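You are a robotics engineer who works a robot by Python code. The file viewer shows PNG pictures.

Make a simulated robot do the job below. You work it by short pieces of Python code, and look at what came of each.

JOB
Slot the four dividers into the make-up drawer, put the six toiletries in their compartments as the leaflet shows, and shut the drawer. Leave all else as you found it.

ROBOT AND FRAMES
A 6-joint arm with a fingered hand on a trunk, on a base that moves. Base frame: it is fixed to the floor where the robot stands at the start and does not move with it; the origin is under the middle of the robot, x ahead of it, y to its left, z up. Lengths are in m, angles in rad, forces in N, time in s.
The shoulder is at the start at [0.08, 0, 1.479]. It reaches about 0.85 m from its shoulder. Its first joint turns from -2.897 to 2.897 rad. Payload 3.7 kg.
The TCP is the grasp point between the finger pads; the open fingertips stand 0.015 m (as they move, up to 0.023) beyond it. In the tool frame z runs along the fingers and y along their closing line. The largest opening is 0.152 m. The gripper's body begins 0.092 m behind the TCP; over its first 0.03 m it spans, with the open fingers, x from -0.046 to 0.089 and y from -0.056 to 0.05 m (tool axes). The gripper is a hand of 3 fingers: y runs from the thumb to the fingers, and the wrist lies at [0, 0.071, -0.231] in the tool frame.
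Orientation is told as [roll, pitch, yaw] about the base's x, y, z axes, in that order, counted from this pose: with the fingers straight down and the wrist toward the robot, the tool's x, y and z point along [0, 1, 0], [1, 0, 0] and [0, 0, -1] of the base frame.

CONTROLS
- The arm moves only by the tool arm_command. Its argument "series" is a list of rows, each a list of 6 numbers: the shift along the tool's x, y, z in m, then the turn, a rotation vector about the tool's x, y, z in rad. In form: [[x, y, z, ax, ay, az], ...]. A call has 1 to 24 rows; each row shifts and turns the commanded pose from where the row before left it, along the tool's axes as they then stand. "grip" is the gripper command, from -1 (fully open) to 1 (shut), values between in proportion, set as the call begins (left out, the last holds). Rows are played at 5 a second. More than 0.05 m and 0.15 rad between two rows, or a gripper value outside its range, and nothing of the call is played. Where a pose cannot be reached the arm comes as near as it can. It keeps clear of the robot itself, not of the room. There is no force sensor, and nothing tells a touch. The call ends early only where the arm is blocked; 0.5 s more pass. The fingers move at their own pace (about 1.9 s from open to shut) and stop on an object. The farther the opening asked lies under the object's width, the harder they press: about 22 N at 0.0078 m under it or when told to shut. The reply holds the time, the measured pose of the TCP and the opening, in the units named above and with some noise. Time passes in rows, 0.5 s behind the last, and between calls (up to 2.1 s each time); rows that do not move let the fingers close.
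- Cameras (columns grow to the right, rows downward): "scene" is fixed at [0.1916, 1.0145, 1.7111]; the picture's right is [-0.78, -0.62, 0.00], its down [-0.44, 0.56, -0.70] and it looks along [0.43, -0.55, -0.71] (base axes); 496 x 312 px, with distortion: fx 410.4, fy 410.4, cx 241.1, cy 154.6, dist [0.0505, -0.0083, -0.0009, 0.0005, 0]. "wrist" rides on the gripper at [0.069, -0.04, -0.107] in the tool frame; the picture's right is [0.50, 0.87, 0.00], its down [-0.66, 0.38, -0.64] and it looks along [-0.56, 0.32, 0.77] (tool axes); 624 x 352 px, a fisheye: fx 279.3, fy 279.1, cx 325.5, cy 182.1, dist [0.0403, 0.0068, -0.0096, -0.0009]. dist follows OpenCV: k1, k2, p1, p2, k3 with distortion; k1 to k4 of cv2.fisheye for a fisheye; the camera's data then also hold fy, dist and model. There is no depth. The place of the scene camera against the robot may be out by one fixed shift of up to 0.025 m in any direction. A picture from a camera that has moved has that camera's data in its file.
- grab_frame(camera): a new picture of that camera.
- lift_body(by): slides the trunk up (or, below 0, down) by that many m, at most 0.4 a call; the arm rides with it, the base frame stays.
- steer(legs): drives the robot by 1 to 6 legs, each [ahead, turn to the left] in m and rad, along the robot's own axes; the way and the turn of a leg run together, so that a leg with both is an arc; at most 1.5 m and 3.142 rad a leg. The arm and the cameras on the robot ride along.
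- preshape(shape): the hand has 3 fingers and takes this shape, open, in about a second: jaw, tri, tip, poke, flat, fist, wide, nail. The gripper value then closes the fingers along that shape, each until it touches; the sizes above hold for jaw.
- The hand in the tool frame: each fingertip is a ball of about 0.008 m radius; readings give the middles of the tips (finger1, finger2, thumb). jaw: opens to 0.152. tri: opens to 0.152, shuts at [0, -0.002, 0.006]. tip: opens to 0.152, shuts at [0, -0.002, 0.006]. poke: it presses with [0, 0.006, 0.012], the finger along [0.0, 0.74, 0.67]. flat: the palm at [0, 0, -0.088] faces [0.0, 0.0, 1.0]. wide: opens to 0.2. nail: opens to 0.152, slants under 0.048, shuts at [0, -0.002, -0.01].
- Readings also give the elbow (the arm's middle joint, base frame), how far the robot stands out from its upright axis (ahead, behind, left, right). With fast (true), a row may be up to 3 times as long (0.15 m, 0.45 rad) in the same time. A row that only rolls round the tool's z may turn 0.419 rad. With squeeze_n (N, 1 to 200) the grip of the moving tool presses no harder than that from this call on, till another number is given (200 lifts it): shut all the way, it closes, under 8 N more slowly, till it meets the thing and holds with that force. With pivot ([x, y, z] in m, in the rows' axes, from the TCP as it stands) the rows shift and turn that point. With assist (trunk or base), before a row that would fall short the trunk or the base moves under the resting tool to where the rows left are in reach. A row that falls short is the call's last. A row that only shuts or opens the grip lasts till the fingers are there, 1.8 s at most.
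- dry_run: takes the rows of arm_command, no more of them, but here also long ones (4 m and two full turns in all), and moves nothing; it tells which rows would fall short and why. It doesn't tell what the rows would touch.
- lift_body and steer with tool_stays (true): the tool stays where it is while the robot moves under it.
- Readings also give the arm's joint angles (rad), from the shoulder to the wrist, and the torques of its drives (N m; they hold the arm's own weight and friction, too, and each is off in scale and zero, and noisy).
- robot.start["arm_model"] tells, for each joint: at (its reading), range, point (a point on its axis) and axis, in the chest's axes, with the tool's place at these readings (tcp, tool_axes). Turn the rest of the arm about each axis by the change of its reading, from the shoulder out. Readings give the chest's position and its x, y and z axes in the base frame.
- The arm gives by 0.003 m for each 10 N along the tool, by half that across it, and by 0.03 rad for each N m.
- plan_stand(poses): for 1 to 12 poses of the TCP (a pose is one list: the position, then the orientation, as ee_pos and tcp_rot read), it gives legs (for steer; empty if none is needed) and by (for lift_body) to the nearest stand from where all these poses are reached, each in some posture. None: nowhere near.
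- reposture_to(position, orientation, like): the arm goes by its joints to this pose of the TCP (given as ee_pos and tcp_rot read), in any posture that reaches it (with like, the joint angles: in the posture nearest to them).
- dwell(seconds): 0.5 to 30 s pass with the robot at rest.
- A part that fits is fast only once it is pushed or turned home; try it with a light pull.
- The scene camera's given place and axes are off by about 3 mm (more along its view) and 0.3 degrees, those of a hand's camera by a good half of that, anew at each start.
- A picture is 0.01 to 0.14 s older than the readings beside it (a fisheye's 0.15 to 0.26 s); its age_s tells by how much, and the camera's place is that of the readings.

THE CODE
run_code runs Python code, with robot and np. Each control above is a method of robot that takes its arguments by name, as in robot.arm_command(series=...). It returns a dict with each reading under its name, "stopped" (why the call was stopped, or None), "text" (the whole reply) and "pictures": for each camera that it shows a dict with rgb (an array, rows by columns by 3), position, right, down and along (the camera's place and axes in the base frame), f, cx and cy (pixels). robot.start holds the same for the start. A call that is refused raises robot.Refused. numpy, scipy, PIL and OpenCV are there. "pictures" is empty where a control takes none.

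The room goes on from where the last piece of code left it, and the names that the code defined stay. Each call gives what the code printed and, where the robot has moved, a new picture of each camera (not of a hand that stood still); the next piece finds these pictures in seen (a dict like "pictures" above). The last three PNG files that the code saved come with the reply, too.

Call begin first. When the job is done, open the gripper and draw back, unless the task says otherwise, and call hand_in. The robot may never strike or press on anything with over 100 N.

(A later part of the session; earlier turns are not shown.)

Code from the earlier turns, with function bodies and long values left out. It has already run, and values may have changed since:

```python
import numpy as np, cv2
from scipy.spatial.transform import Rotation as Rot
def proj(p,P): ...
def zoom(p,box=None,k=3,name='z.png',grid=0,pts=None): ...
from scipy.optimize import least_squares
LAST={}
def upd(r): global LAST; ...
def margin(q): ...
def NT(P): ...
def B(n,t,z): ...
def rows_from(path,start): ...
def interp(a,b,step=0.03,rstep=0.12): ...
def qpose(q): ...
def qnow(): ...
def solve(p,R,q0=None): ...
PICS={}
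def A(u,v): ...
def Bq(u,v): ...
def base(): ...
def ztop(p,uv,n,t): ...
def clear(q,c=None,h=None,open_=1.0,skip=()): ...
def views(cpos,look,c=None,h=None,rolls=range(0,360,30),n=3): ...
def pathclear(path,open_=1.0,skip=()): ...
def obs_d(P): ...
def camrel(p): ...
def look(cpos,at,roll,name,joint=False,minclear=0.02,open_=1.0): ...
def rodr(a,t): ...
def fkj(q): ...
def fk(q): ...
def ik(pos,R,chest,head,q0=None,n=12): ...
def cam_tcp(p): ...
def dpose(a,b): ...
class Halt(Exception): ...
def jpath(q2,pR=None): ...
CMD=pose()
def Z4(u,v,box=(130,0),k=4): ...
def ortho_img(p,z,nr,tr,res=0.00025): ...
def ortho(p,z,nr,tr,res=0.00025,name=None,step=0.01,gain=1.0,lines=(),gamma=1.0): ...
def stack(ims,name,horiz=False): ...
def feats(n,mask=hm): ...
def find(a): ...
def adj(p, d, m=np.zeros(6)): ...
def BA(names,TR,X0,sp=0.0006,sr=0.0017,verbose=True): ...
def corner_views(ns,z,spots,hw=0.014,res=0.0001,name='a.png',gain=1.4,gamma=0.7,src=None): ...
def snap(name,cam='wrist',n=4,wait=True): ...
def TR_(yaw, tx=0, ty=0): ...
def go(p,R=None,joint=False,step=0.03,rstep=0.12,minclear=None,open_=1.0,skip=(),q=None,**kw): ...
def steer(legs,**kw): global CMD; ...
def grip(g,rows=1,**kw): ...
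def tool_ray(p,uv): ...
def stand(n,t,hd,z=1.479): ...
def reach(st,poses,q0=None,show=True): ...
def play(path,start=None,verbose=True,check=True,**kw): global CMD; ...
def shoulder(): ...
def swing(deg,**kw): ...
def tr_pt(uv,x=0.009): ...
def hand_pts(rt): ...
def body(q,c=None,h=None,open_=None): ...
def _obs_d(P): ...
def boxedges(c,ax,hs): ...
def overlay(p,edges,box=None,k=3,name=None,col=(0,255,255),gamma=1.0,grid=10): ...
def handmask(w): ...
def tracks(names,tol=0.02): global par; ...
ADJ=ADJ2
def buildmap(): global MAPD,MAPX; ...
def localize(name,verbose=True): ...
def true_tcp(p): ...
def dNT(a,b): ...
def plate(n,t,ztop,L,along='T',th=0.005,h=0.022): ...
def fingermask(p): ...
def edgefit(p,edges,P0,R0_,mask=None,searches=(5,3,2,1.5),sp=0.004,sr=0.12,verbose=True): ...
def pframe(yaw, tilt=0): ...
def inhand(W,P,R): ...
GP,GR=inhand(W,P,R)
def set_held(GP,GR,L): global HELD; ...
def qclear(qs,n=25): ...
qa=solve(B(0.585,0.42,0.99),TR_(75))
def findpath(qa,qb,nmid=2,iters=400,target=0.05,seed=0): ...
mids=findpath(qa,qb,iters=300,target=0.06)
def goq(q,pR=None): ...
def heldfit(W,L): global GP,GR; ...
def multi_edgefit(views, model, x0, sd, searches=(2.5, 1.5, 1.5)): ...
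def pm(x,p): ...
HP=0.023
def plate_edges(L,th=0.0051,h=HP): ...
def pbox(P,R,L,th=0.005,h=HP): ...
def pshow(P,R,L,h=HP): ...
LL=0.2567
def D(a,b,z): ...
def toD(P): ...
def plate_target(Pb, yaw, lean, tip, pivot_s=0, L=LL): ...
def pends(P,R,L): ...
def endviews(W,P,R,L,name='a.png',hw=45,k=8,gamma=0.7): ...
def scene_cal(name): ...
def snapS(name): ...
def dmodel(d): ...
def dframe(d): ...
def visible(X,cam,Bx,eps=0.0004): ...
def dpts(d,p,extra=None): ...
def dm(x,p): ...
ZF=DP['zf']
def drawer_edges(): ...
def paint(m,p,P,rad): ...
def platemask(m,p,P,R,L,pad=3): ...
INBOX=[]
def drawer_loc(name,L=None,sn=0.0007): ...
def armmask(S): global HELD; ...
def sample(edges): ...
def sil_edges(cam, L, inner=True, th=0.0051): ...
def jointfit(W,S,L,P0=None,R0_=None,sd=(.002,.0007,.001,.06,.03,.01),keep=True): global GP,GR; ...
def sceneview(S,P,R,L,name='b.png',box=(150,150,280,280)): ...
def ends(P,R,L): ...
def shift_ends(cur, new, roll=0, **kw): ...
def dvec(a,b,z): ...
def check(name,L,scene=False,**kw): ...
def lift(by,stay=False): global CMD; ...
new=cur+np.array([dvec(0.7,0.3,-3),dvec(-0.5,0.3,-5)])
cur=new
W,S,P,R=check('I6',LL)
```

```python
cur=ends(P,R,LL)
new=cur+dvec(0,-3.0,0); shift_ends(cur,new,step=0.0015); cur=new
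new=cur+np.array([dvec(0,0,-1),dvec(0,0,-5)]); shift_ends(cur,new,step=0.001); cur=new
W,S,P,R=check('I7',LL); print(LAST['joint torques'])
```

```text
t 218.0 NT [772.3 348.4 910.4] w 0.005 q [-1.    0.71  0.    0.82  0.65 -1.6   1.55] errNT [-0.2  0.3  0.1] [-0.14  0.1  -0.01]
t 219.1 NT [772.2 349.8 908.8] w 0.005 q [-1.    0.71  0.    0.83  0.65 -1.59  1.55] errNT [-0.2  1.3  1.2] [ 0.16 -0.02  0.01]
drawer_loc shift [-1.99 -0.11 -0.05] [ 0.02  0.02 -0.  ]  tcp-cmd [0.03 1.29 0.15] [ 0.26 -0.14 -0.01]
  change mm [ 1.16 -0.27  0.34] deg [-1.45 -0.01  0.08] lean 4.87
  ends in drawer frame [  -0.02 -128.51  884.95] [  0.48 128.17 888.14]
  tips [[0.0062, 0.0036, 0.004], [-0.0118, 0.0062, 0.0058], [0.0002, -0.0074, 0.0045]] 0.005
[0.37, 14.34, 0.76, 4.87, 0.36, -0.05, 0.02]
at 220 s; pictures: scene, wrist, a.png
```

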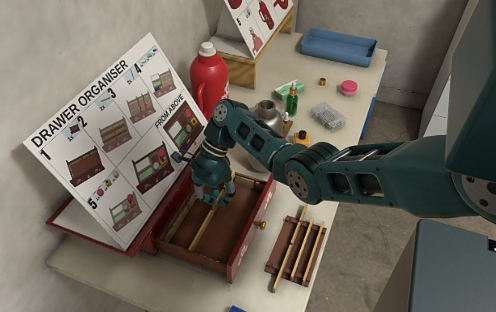

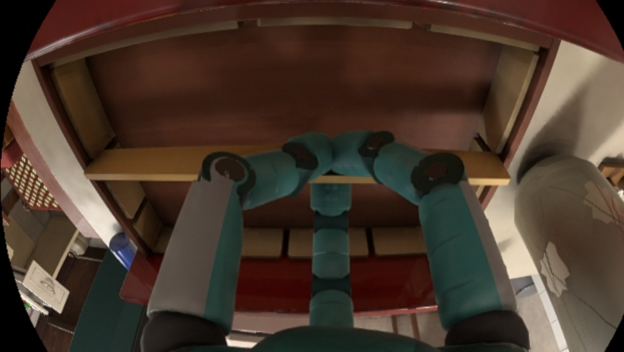

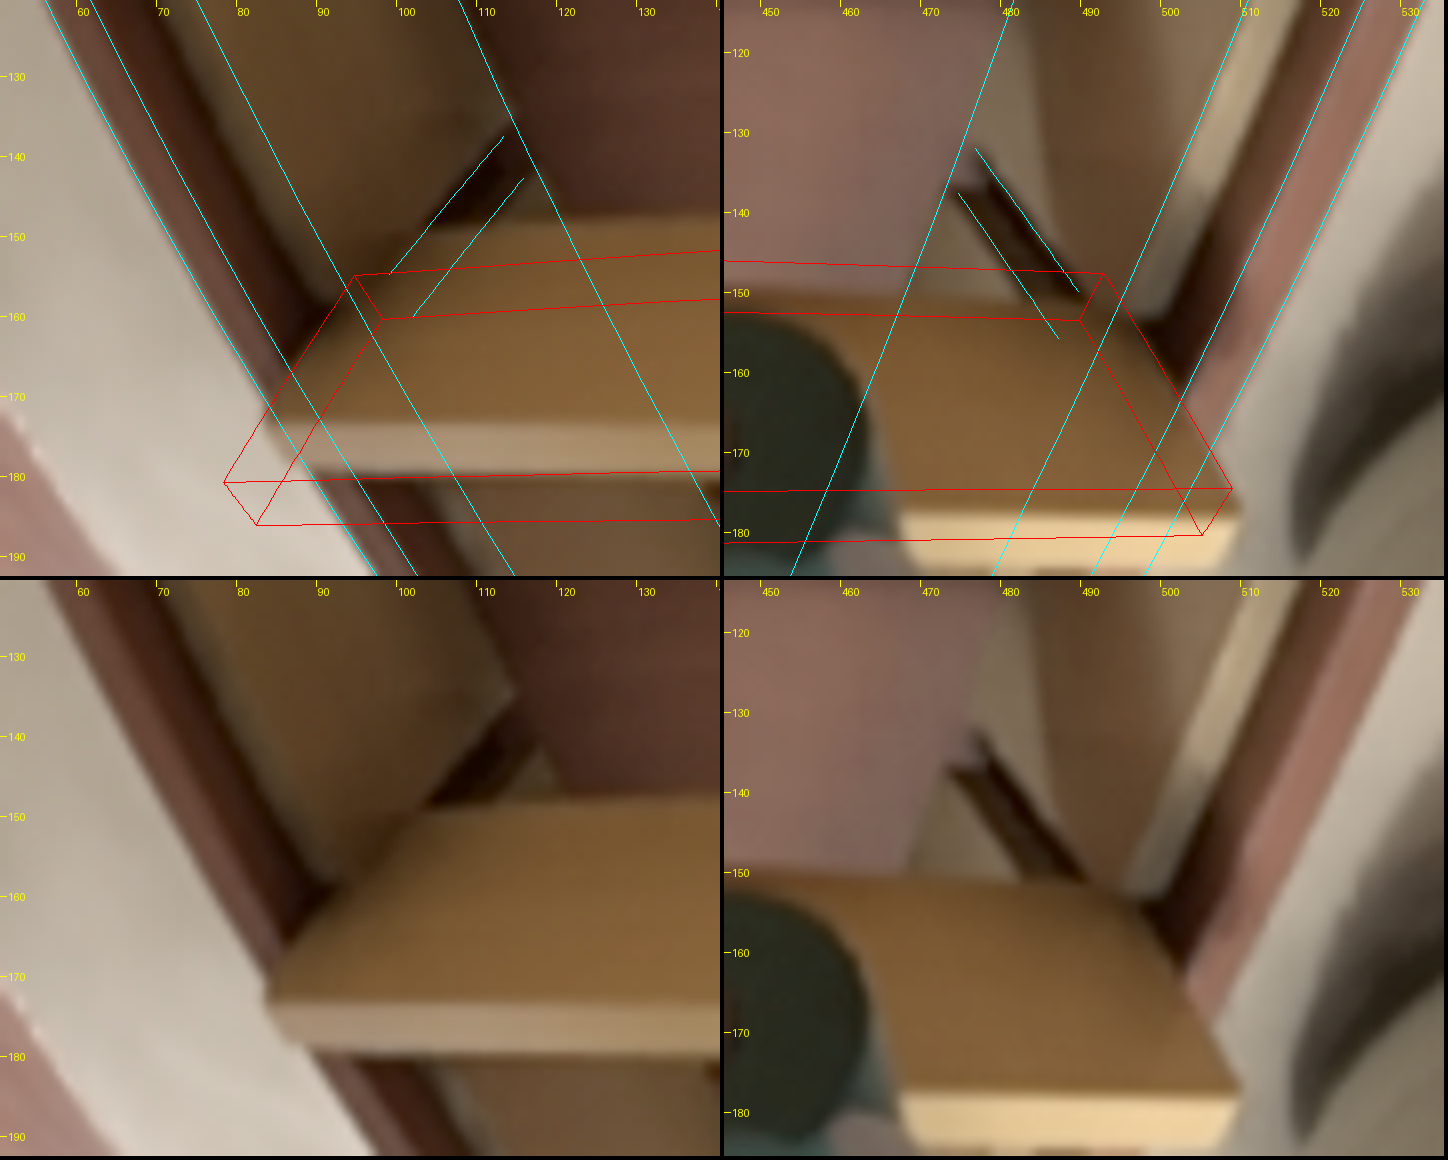

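```python
tp,tR=true_tcp(W); P0=tp+tR@GP; R0_=tR@GR@Rot.from_euler('y',2.6,degrees=True).as_matrix()
P,R=jointfit(W,None,LL,P0+[0,0,-0.0012],R0_,sd=(.002,.001,.002,.06,.05,.01)); print(clear(qnow(),skip=('drawer',)))
cur=ends(P,R,LL); d=toD(cur)*1000
new=cur+np.array([dvec(0,0,877-d[0,2]),dvec(0,0,876-d[1,2])]); shift_ends(cur,new,step=0.0015,rstep=0.006); print(clear(qnow(),skip=('drawer',)))
W,S,P,R=check('I8',LL); print(LAST['joint torques'])
```

```text
change mm [-0.33  0.16 -0.53] deg [ 1.55 -0.8  -0.25] lean 3.32
  ends in drawer frame [  -1.42 -129.65  887.55] [  0.94 127.   882.77]
('leaf', 0.011)
t 221.2 NT [772.4 349.  897.3] w 0.005 q [-1.    0.73  0.    0.74  0.65 -1.55  1.51] errNT [-0.1  0.9 -1.3] [-0.14  0.13  0.05]
('leaf', 0.006)
drawer_loc shift [-0.09  0.19 -0.37] [-0.02 -0.04  0.01]  tcp-cmd [ 0.4   1.13 -0.12] [-0.19  0.15  0.01]
  change mm [ 0.51  0.14 -0.1 ] deg [0.45 0.69 0.16] lean 2.59
  ends in drawer frame [  -1.16 -129.66  878.68] [  0.56 126.96 872.53]
  tips [[0.0062, 0.0036, 0.004], [-0.0118, 0.0062, 0.0058], [0.0002, -0.0074, 0.0045]] 0.005
[0.32, 13.99, 0.75, 4.52, 0.38, -0.03, 0.04]
at 222 s; pictures: scene, wrist, a.png
```

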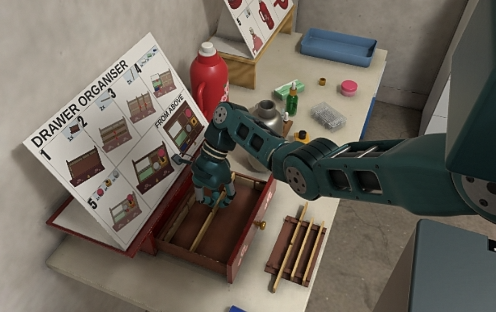

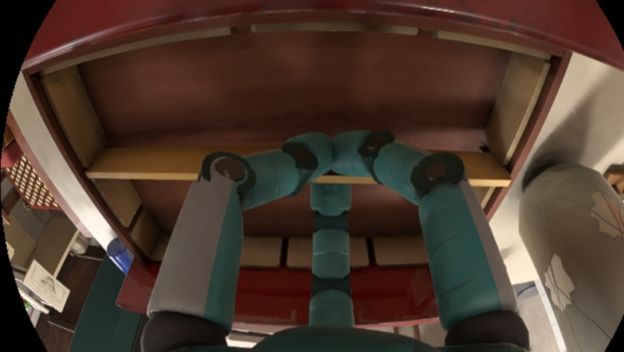

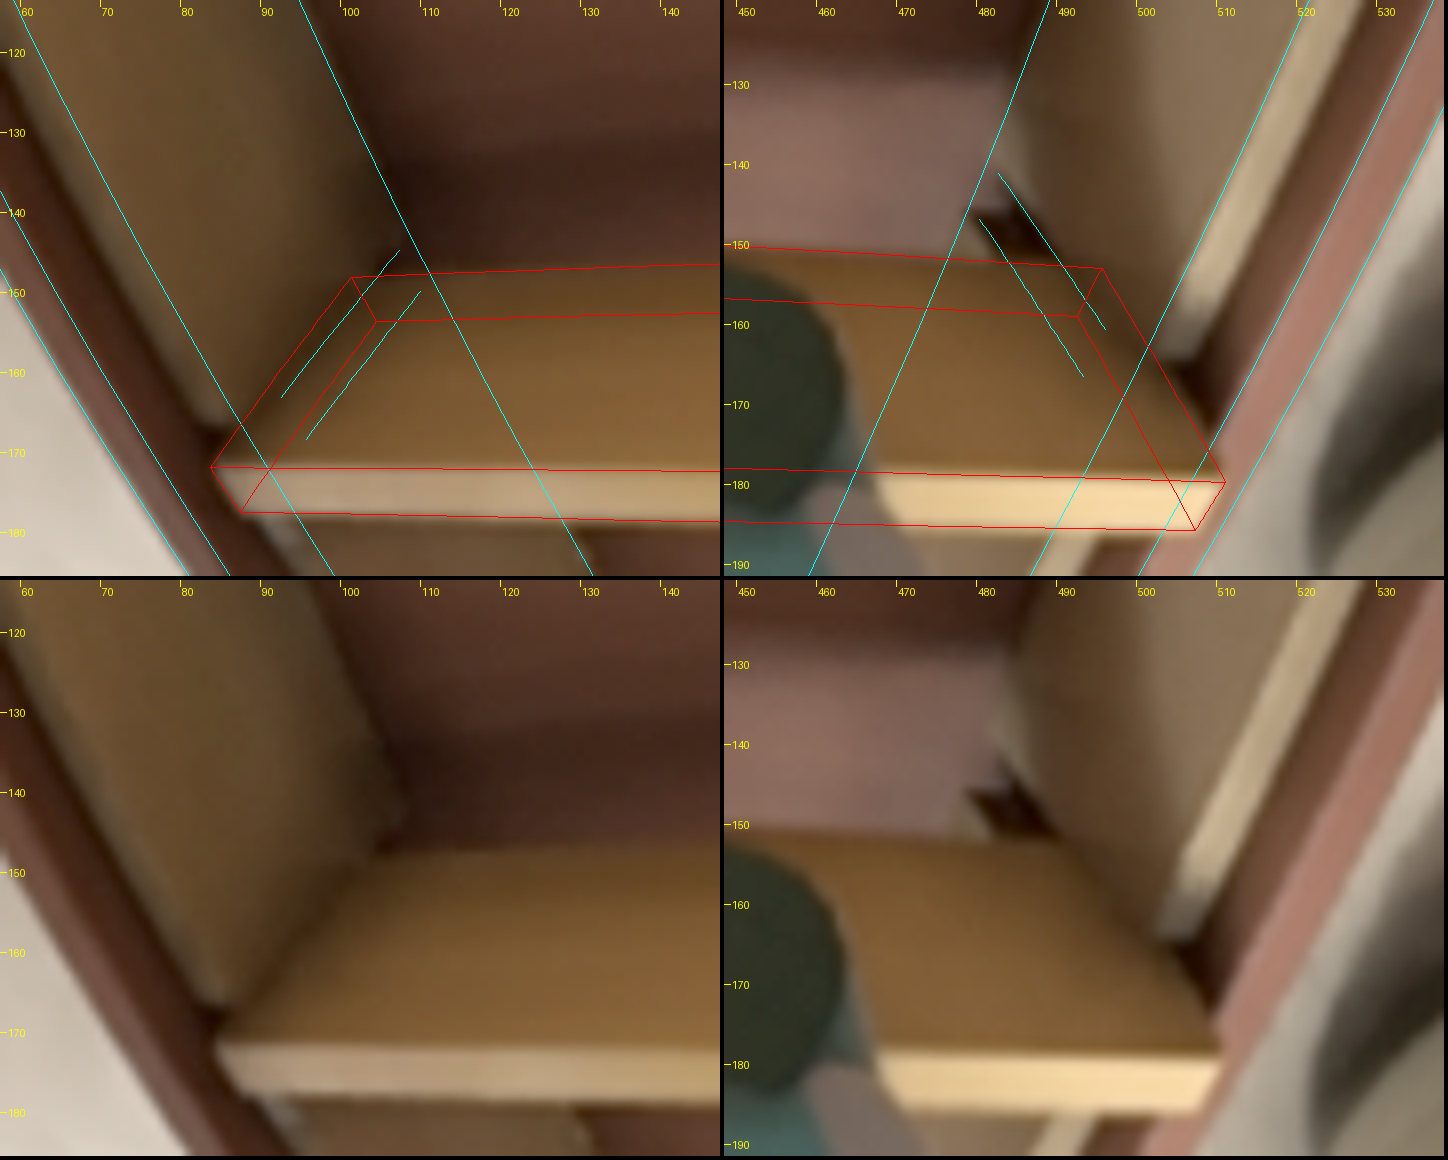

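```python
grip(0.72,rows=3); HELD=None
snap('I9'); W=drawer_loc('I9',LL)
P,R=jointfit(W,None,LL,D(0,0,0.8895),pframe(180),sd=(.001,.001,.002,.03,.01,.005),keep=False); endviews(W,P,R,LL)
go(CMD[0]+[0,0,0.03],step=0.01)
go(B(0.74,0.38,0.975),TR_(240),minclear=0.005)
snap('I10'); W=drawer_loc('I10')
P,R=jointfit(W,None,LL,P,R,sd=(.001,.001,.002,.03,.01,.005),keep=False); endviews(W,P,R,LL,'b.png')
```

```text
grip 0.72 w 0.0214 [[0.0161, 0.0089, 0.0063], [-0.0171, 0.0098, 0.0053], [0.0006, -0.019, 0.0058]] None
drawer_loc shift [-0.12  0.16 -0.32] [ 0.   -0.07  0.  ]  tcp-cmd [ 0.43  1.12 -0.12] [-0.16  0.11  0.02]
  change mm [-0.85  0.12 -0.27] deg [-1.2   0.15  0.03] lean 1.2
  ends in drawer frame [   0.42 -129.26  866.57] [  0.31 127.43 865.89]
t 224.7 NT [774.2 348.3 928.5] w 0.0214 q [-1.    0.7   0.    0.91  0.66 -1.66  1.6 ] errNT [ 1.7  0.1 -0.1] [-0.16  0.08 -0.  ]
t 225.8 NT [739.4 379.6 975.3] w 0.0214 q [-1.    0.52  0.    1.42  0.74 -1.87  1.8 ] errNT [-0.6 -0.4  0.3] [0.04 0.18 0.04]
drawer_loc shift [-0.31  1.44  0.97] [0.11 0.04 0.11]  tcp-cmd [-0.52  0.15  0.12] [0.06 0.22 0.07]
  change mm [-0.86 -0.33  1.88] deg [1.24 0.34 0.02] lean -0.04
  ends in drawer frame [   0.26 -130.25  869.22] [  0.06 126.44 867.02]
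at 226 s; pictures: scene, wrist, a.png, b.png
```

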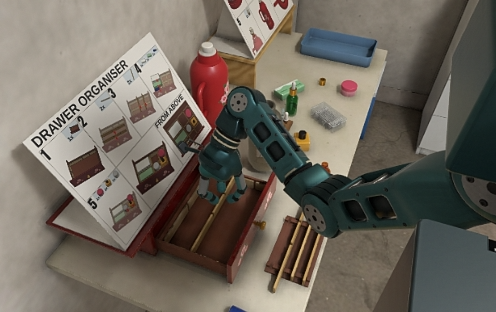

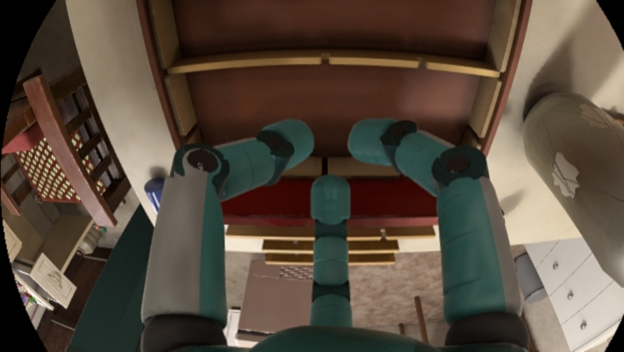

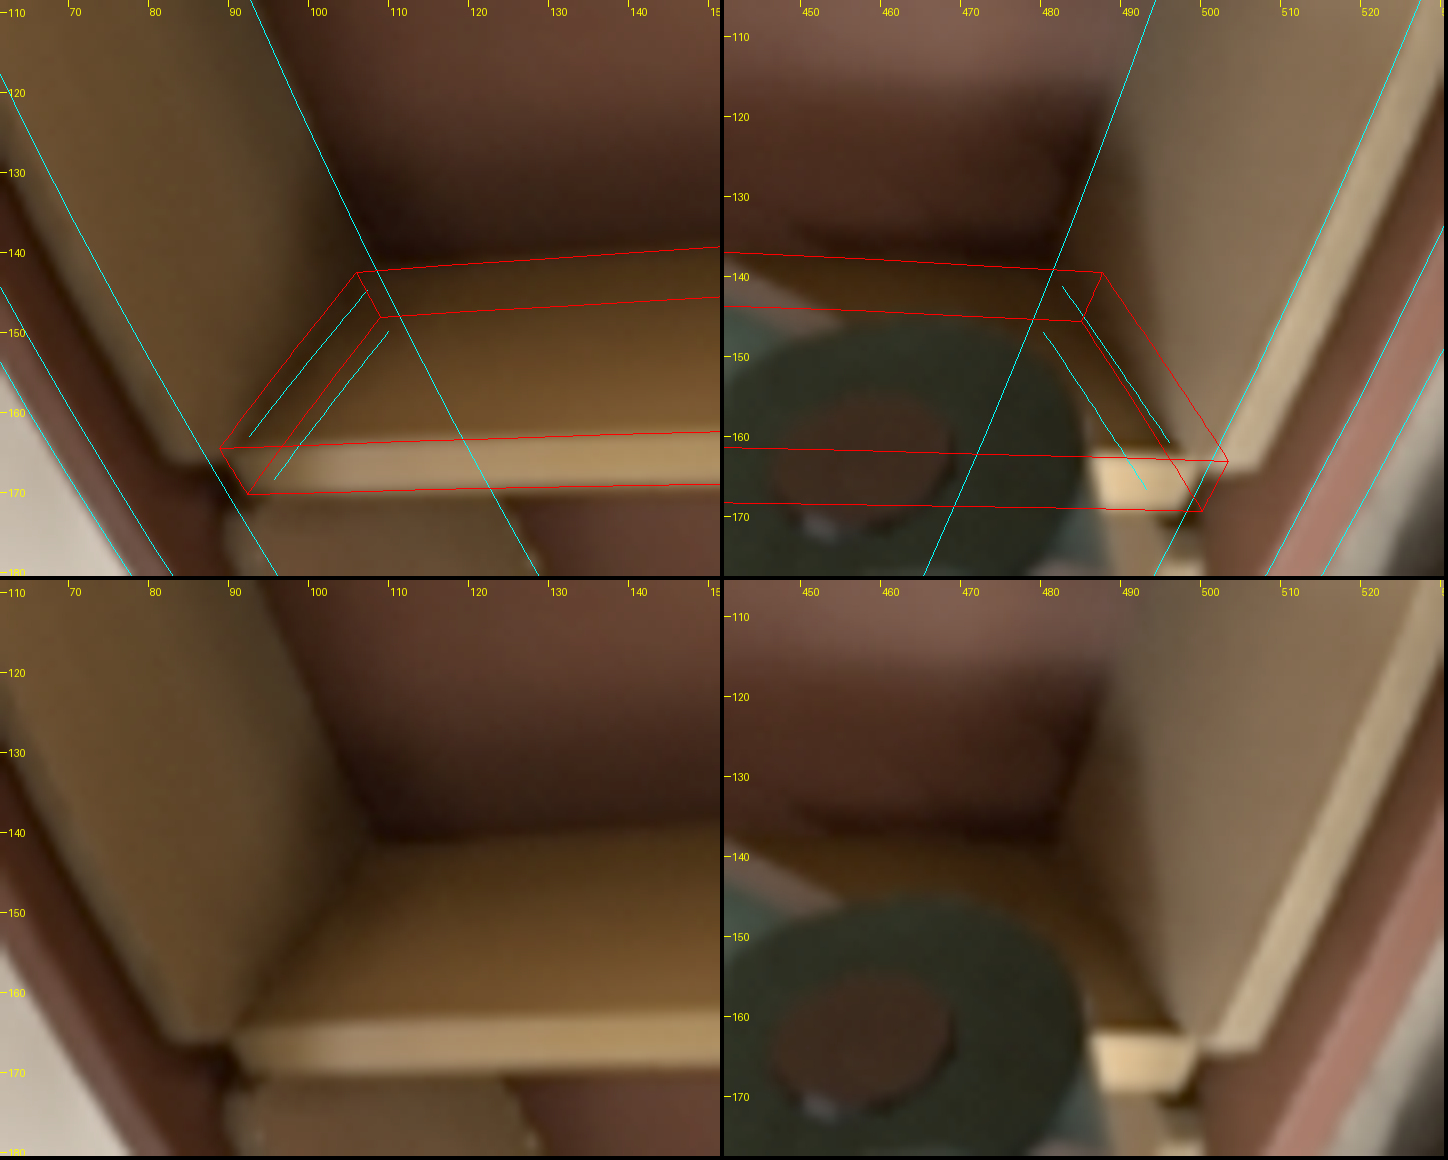

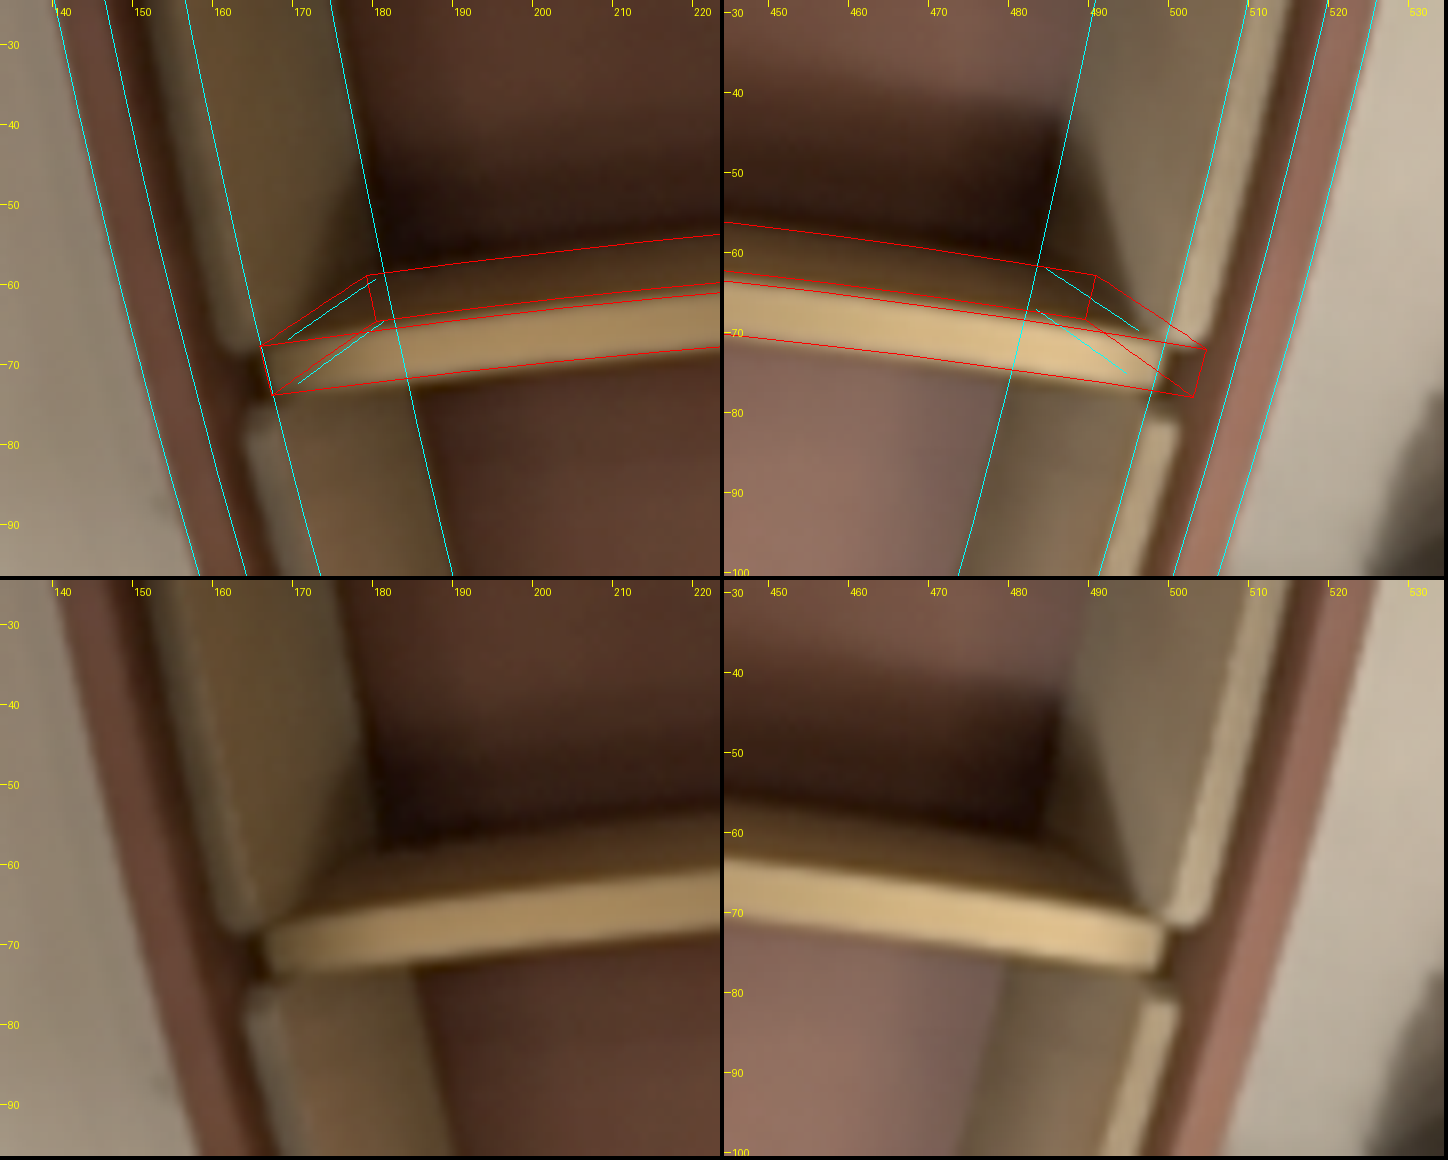

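```python
_GP,_GR=GP.copy(),GR.copy()
for Lx in (0.2567,0.255,0.2535):
    print(Lx); GP,GR=_GP.copy(),_GR.copy()
    jointfit(PICS['I8'],None,Lx,sd=(.003,.003,.003,.06,.05,.02))
HELD=None
ortho(PICS['I10'],0.889,(0.745,0.79),(0.235,0.515),res=0.0002,name='a.png',gamma=0.7)
```

```text
0.2567
  change mm [ 0.22 -0.06  0.07] deg [-0.02  0.08  0.07] lean 2.61
  ends in drawer frame [  -0.97 -129.46  878.89] [  0.43 127.15 872.37]
0.255
  change mm [-0.41 -0.92  0.98] deg [0.47 0.07 0.07] lean 2.12
  ends in drawer frame [  -0.29 -129.22  879.81] [  1.11 125.7  873.37]
0.2535
  change mm [-0.18 -1.23  1.3 ] deg [0.61 0.07 0.07] lean 1.98
  ends in drawer frame [  -0.02 -128.23  880.12] [  1.36 125.18 873.72]
at 226 s; pictures: a.png
```

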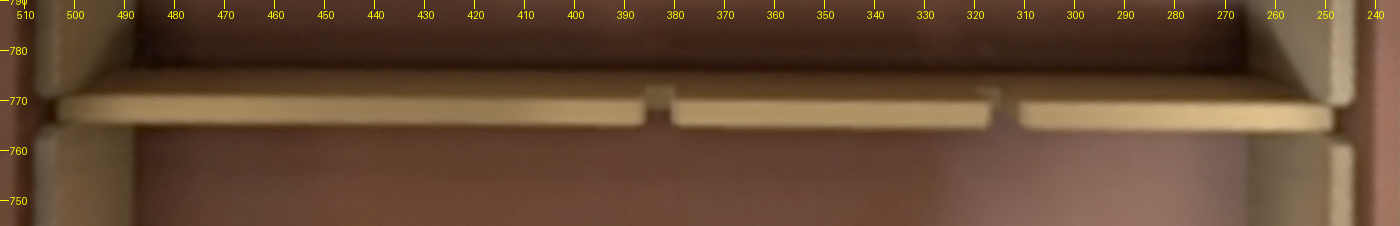

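```python
LL=0.255; INBOX.append((-0.0025,0.0025,-0.128,0.128,ZF,ZF+HP))
go(B(0.72,0.39,0.96),TR_(240),minclear=0.003)
lift(0.055)
print(qclear([qnow(),mids[1],mids[0],qa]))
goq(mids[1]); goq(mids[0]); goq(qa,(B(0.585,0.42,0.99),TR_(75)))
grip(0.75)
go(B(0.558,0.362,0.94),TR_(62),minclear=0.005)
go(B(0.558,0.362,0.90),TR_(60),step=0.015)
snap('H3'); W=localize('H3'); print(dNT(true_tcp(W),CMD))
P,R=edgefit(W,plate_edges(LL),B(0.5628,0.3775,0.8772),pframe(0),fingermask(W),sp=0.002,sr=0.02); pshow(P,R,LL)
overlay(W,[e+((255,0,0),) for e in pbox(P,R,LL)],(80,40,560,220),3.3,'a.png')
```

```text
t 227.1 NT [719.8 389.2 960. ] w 0.0214 q [-0.99  0.44  0.    1.5   0.74 -1.87  1.79] errNT [-0.2 -0.9  0. ] [0.04 0.18 0.1 ]
trunk [-0.839, 0.001] err [ 0.5 -0.4  1.4] [0.04 0.18 0.1 ] [-0.99  0.44  0.    1.5   0.74 -1.87  1.79]
('front', 0.055)
t 231.8 NT [ 852.3  314.7 1226.8] w 0.0213 q [-1.12  0.49  0.    1.93  0.2  -1.81  0.52] errNT [0.7 0.1 0.4] [-0.12  0.01  0.26]
t 234.8 NT [ 816.4  415.7 1283.3] w 0.0213 q [-1.3   0.38  0.    2.31 -0.37 -1.84 -0.93] errNT [-0.1  0.  -0.5] [-0.24  0.12  0.1 ]
t 237.7 NT [585.8 419.8 990.7] w 0.0213 q [-1.31  0.03  0.    2.   -0.76 -1.93 -1.86] errNT [ 0.8 -0.2  0.7] [-0.07  0.2   0.19]
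grip 0.75 w 0.0189 [[0.0142, 0.0081, 0.0062], [-0.0148, 0.0081, 0.006], [0.0003, -0.017, 0.0058]] None
t 239.3 NT [558.6 360.9 940.8] w 0.0189 q [-1.1   0.03  0.    1.8  -0.72 -1.8  -1.71] errNT [ 0.6 -1.1  0.8] [ 0.    0.   -0.05]
t 240.3 NT [557.7 361.7 901.7] w 0.0189 q [-1.1   0.03  0.    1.65 -0.7  -1.7  -1.59] errNT [-0.3 -0.3  1.7] [0.1  0.07 0.01]
loc H3 9 inl 7 shift [ 0.24 -0.12 -0.49] sig [0.35 0.38 0.33]
(array([1.  , 0.19, 0.49]), array([ 0.07, -0.02,  0.09]))
edgefit n 79 medres 0.1 inl 70
  top centre [561.84 377.92 877.89] bottom ends [562.72 505.37 854.62] [560.96 250.38 855.16] lean(far+) deg 0.01
at 241 s; pictures: scene, wrist, a.png
```

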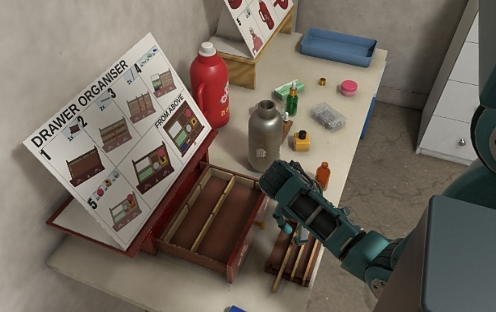

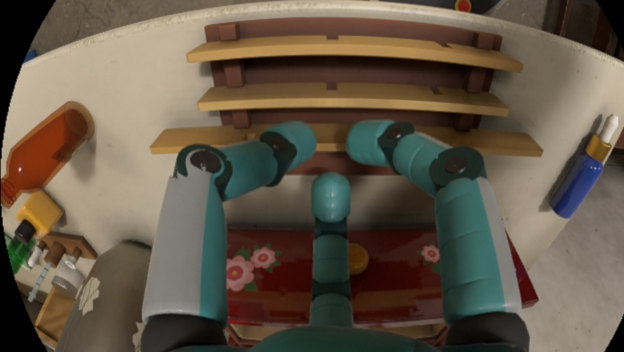

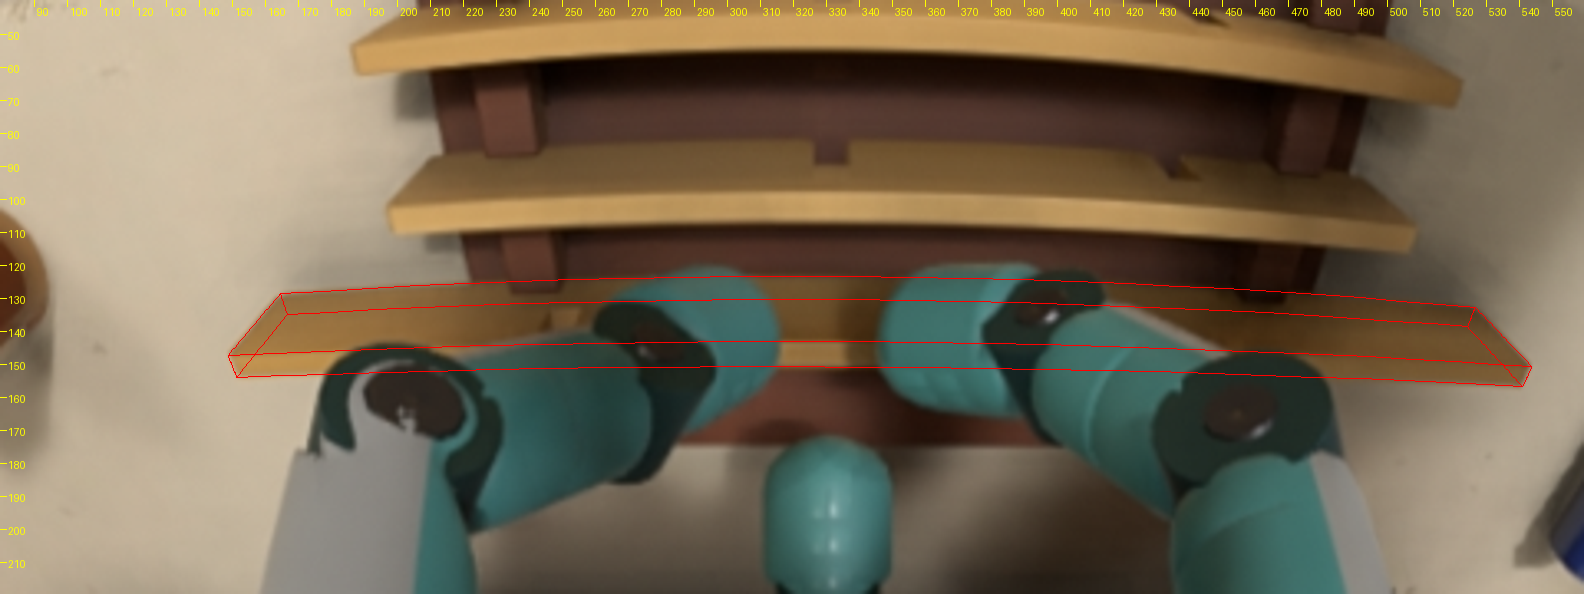

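```python
go(B(0.5575,0.362,0.8765),TR_(60),step=0.005)
grip(1.0,squeeze_n=5)
go(B(0.5548,0.362,0.8765),TR_(60),step=0.001)
grip(1.0,squeeze_n=16,rows=4)
snap('G6'); W=PICS['G6']; print(dNT(true_tcp(W),CMD),LAST['fingertips'],LAST['gripper_width'])
P,R=edgefit(W,plate_edges(LL),P,R,fingermask(W),sp=0.002,sr=0.05); pshow(P,R,LL)
im1=overlay(W,[e+((255,0,0),) for e in pbox(P,R,LL)],(100,60,580,220),3.3)
GP,GR=inhand(W,P,R)
go(B(0.555,0.362,0.915),TR_(60),step=0.005)
snap('G7'); W=localize('G7'); P,R=heldfit(W,LL); set_held(GP,GR,LL)
im2=overlay(W,[e+((255,0,0),) for e in pbox(P,R,LL)],(100,20,580,220),3.3); stack([im1,im2],'a.png')
```

```text
t 242.2 NT [557.7 360.6 876.8] w 0.0189 q [-1.09  0.03  0.    1.56 -0.7  -1.63 -1.53] errNT [ 0.2 -1.3  0.3] [ 0.05 -0.03  0.01]
grip 1.0 w 0.0001 [[0.0082, 0.0041, 0.0059], [-0.0121, 0.007, 0.0068], [0.0004, -0.0079, 0.0076]] None
t 244.4 NT [555.2 362.  877.4] w 0.0028 q [-1.09  0.03  0.    1.57 -0.7  -1.63 -1.54] errNT [ 0.4 -0.   0.9] [ 0.05 -0.03  0.12]
grip 1.0 w 0.0021 [[0.0054, 0.0034, 0.0045], [-0.0106, 0.0058, 0.0058], [-0.0002, -0.0074, 0.005]] None
(array([ 0.24, -0.93,  0.58]), array([-0.05, -0.09,  0.12])) [[0.0054, 0.0034, 0.0045], [-0.0106, 0.0058, 0.0058], [-0.0002, -0.0074, 0.005]] 0.0021
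edgefit n 81 medres 0.08 inl 75
  top centre [560.08 377.54 878.6 ] bottom ends [560.68 504.99 855.38] [559.31 250.   855.83] lean(far+) deg 0.21
t 247.8 NT [554.4 360.6 915. ] w 0.0022 q [-1.09  0.02  0.    1.72 -0.71 -1.74 -1.63] errNT [-0.6 -1.5  0. ] [-0.05  0.03  0.01]
loc G7 11 inl 6 shift [-0.49  0.13 -0.3 ] sig [0.35 0.29 0.3 ]
edgefit n 40 medres 0.66 inl 19
  top centre [569.6  373.35 901.04] bottom ends [563.28 502.64 895.47] [577.87 250.38 861.09] lean(far+) deg -2.85
  in-hand change mm [  4.02   9.2  -15.07] deg [2.95 7.79 3.48]
at 248 s; pictures: scene, wrist, a.png
```

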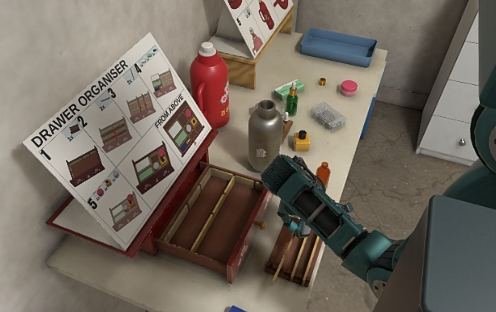

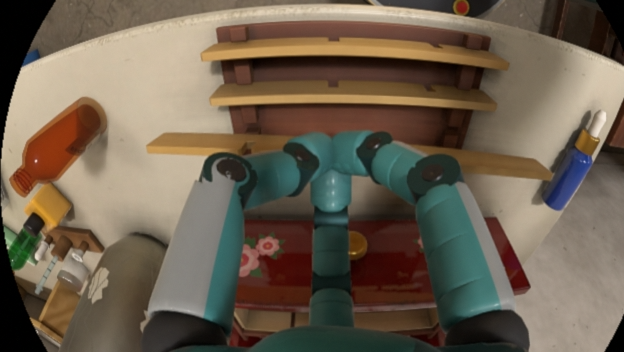

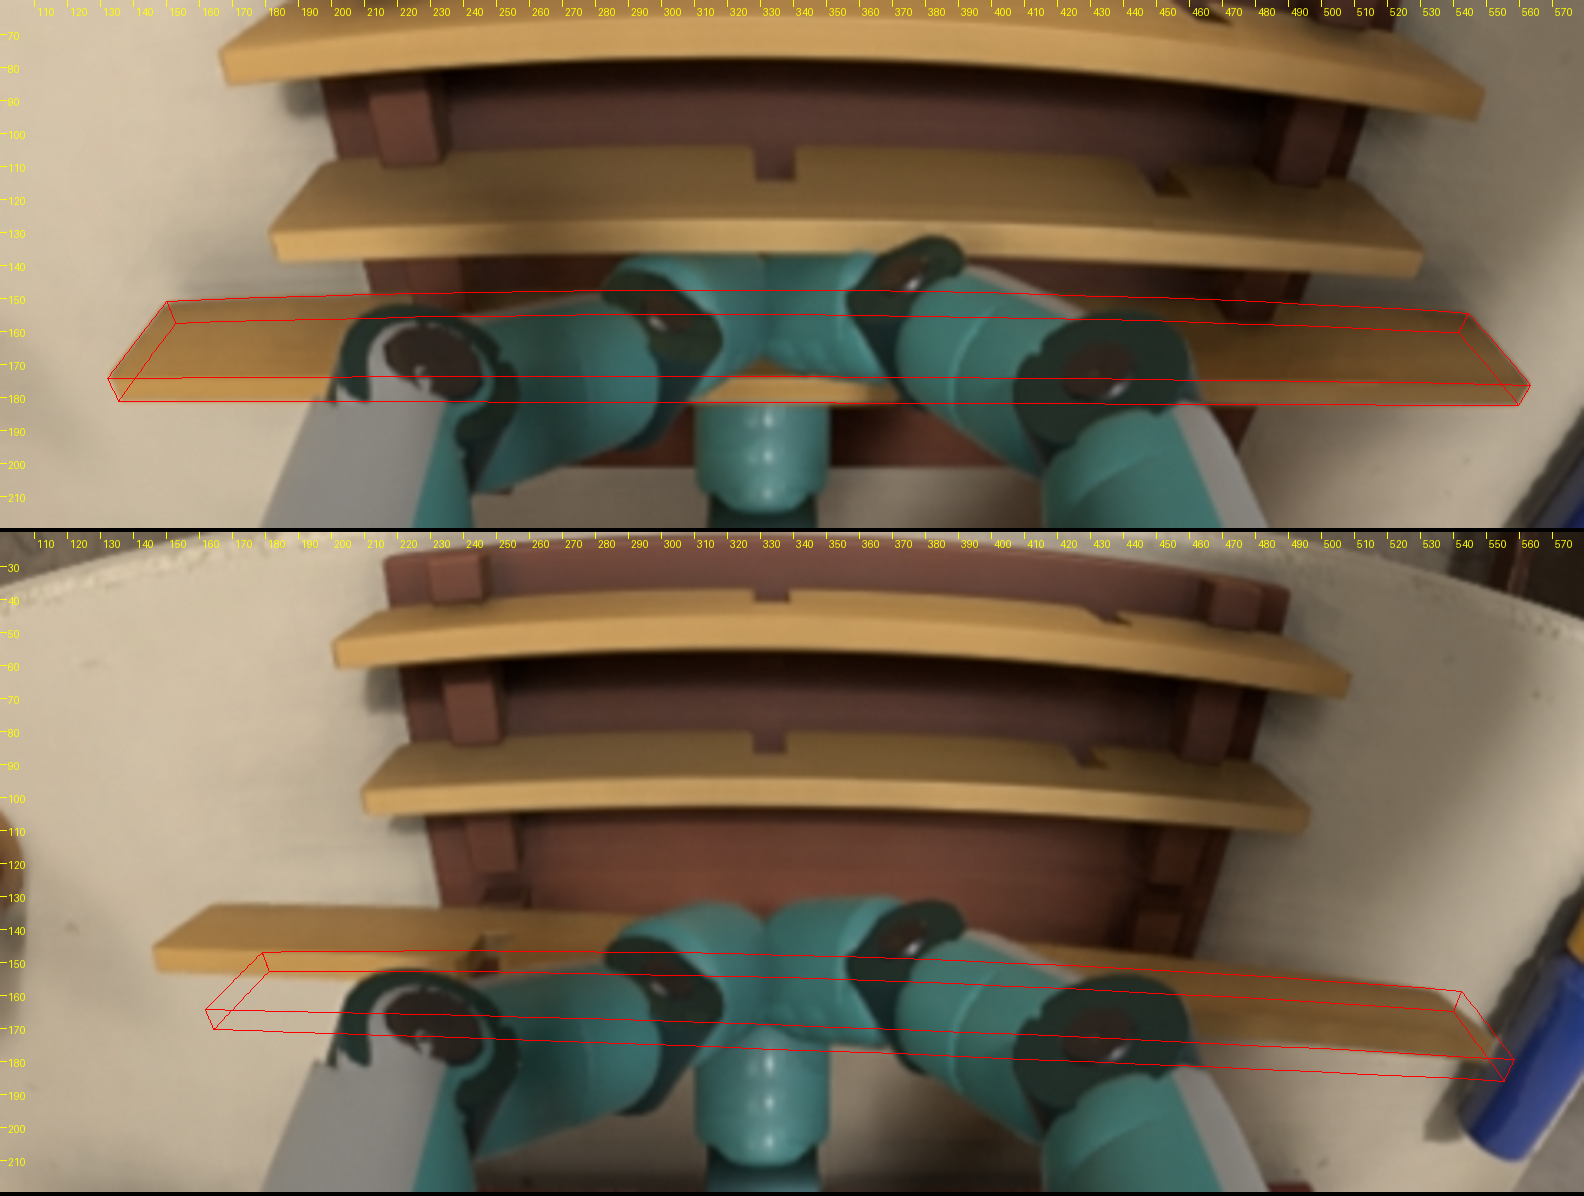

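```python
def cornerfit(W,obs,P0,R0_,L):
    X=np.array([o[0] for o in obs])*[L/2,0.0025,HP]; uv=np.array([o[1] for o in obs])
    def tf(x): return P0+x[:3],R0_@Rot.from_rotvec(x[3:]).as_matrix()
    s=least_squares(lambda x:np.r_[(proj(W,X@tf(x)[1].T+tf(x)[0])-uv).ravel(),x/np.r_[[.02]*3,[.2]*3]],np.zeros(6)); print(np.round(s.fun[:-6],1)); return tf(s.x)
P,R=cornerfit(W,[((1,-1,0),(146,145)),((1,-1,-1),(163,132)),((1,1,0),(147,152)),((-1,-1,-1),(535,158)),((-1,-1,0),(553,174)),((-1,1,0),(551,180))],B(0.56,0.3775,0.9),pframe(0),LL)
P,R=edgefit(W,plate_edges(LL),P,R,fingermask(W),searches=(2,1.5),sp=0.002,sr=0.05); pshow(P,R,LL); print(LAST['fingertips'],NT(true_tcp(W)[0]))
S=snapS('G7s'); sceneview(S,P,R,LL,box=(240,180,340,300))
overlay(W,[e+((255,0,0),) for e in pbox(P,R,LL)],(100,100,580,220),3.3,'a.png')
```

```text
[-1.   0.   1.4 -0.6 -0.2  0.6 -0.3  0.   0.5 -0.4 -0.3  0.4]
edgefit n 87 medres 0.13 inl 78
  top centre [559.85 377.28 902.  ] bottom ends [570.2  505.34 885.31] [557.94 250.91 873.51] lean(far+) deg -10.45
[[0.0054, 0.0034, 0.0045], [-0.0068, 0.0037, 0.0051], [0.0001, -0.0058, 0.0047]] [0.5555 0.361  0.9146]
at 248 s; pictures: b.png, a.png
```

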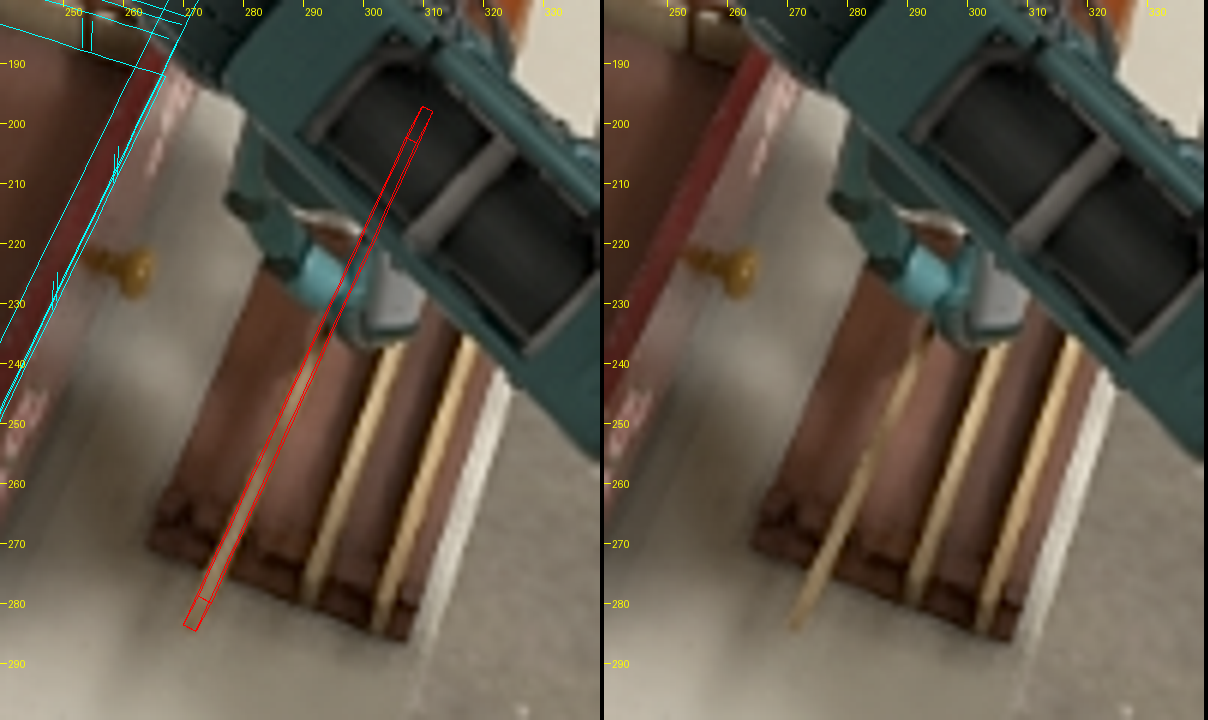

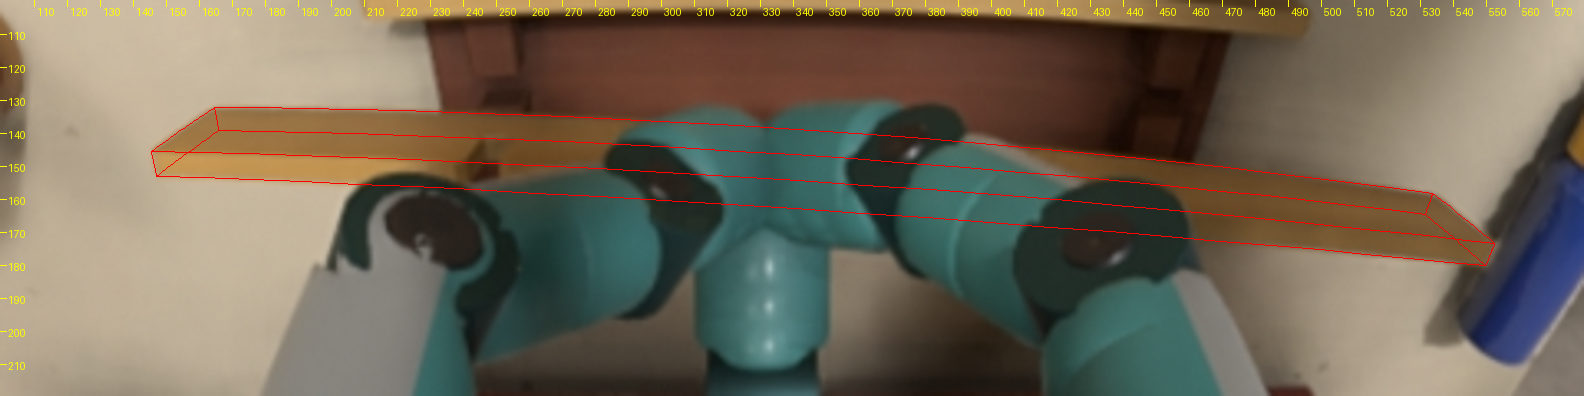

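```python
upd(robot.dwell(seconds=1.0)); snap('G8'); W=localize('G8'); print(LAST['fingertips'],LAST['gripper_width'])
zoom(W,(100,20,580,220),3.3,'a.png',grid=10)
```

```text
loc G8 13 inl 11 shift [-0.42  0.14 -0.36] sig [0.24 0.22 0.3 ]
[[0.0054, 0.0034, 0.0045], [-0.0068, 0.0037, 0.0051], [0.0001, -0.0058, 0.0047]] 0.0022
at 250 s; pictures: scene, wrist, a.png
```

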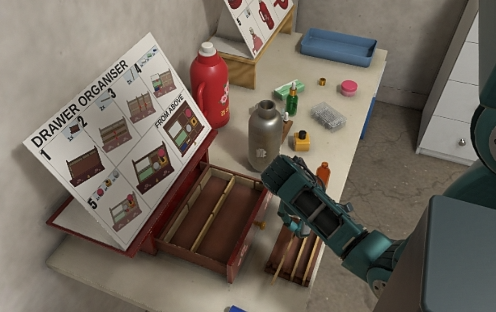

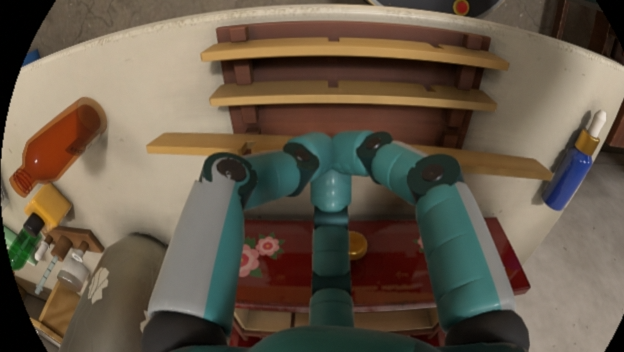

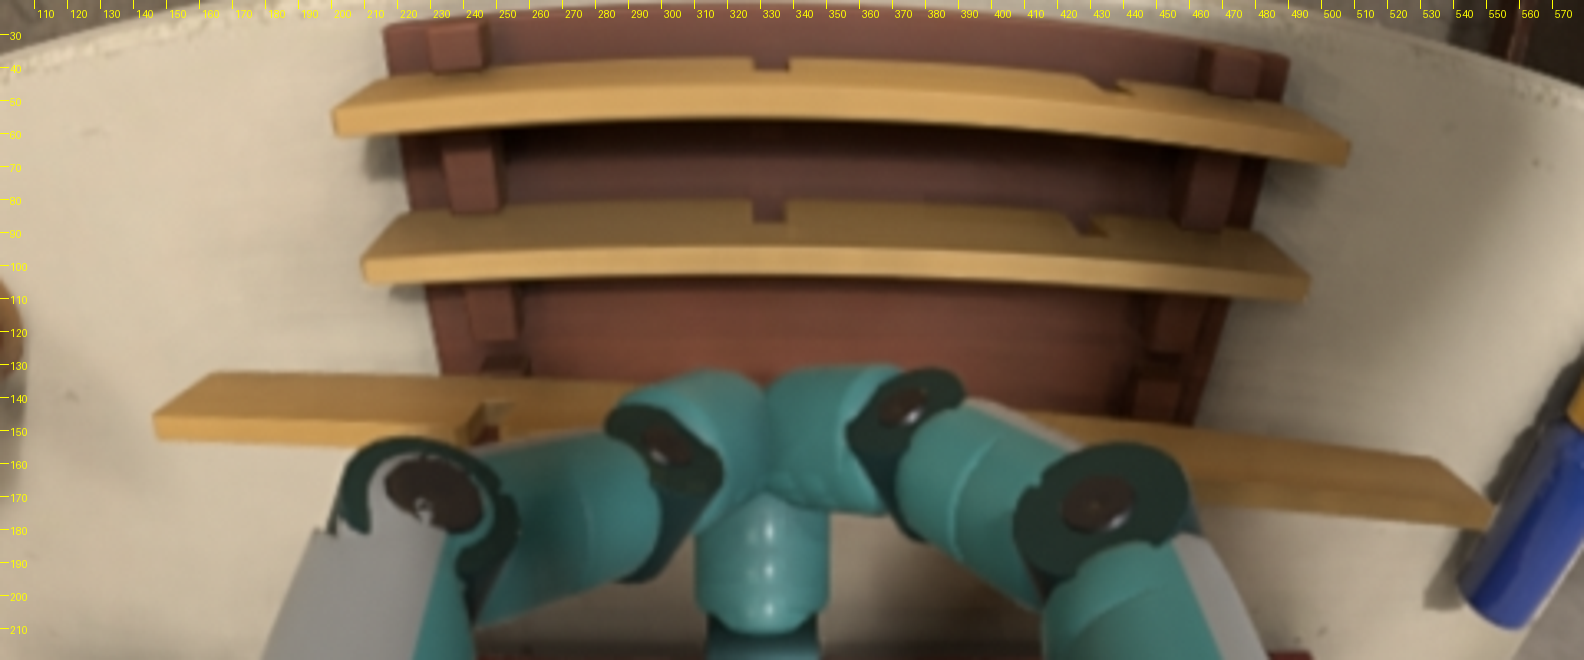

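```python
LS=0.172
P,R=edgefit(W,plate_edges(LL),P,R,fingermask(W),searches=(2,1.5),sp=0.002,sr=0.05); pshow(P,R,LL)
for n0 in (0.535,0.508):
    P1,R1=edgefit(W,plate_edges(LS),B(n0,0.3777,0.8775),pframe(0),fingermask(W),sp=0.002,sr=0.02); pshow(P1,R1,LS)
ortho(W,0.864,(0.49,0.60),(0.28,0.48),res=0.00015,name='a.png',gamma=0.6,step=0.005)
ortho(ADJ['W10'],0.864,(0.49,0.60),(0.28,0.48),res=0.00015,name='b.png',gamma=0.6,step=0.005)
```

```text
edgefit n 87 medres 0.13 inl 78
  top centre [559.84 377.32 901.96] bottom ends [570.24 505.37 885.25] [557.92 250.94 873.5 ] lean(far+) deg -10.49
edgefit n 141 medres 0.08 inl 138
  top centre [535.25 377.6  878.39] bottom ends [535.84 463.54 855.19] [534.71 291.54 855.59] lean(far+) deg -0.07
edgefit n 141 medres 0.16 inl 128
  top centre [508.41 377.43 877.97] bottom ends [508.72 463.56 855.48] [507.93 291.57 854.46] lean(far+) deg 0.22
at 250 s; pictures: a.png, b.png
```

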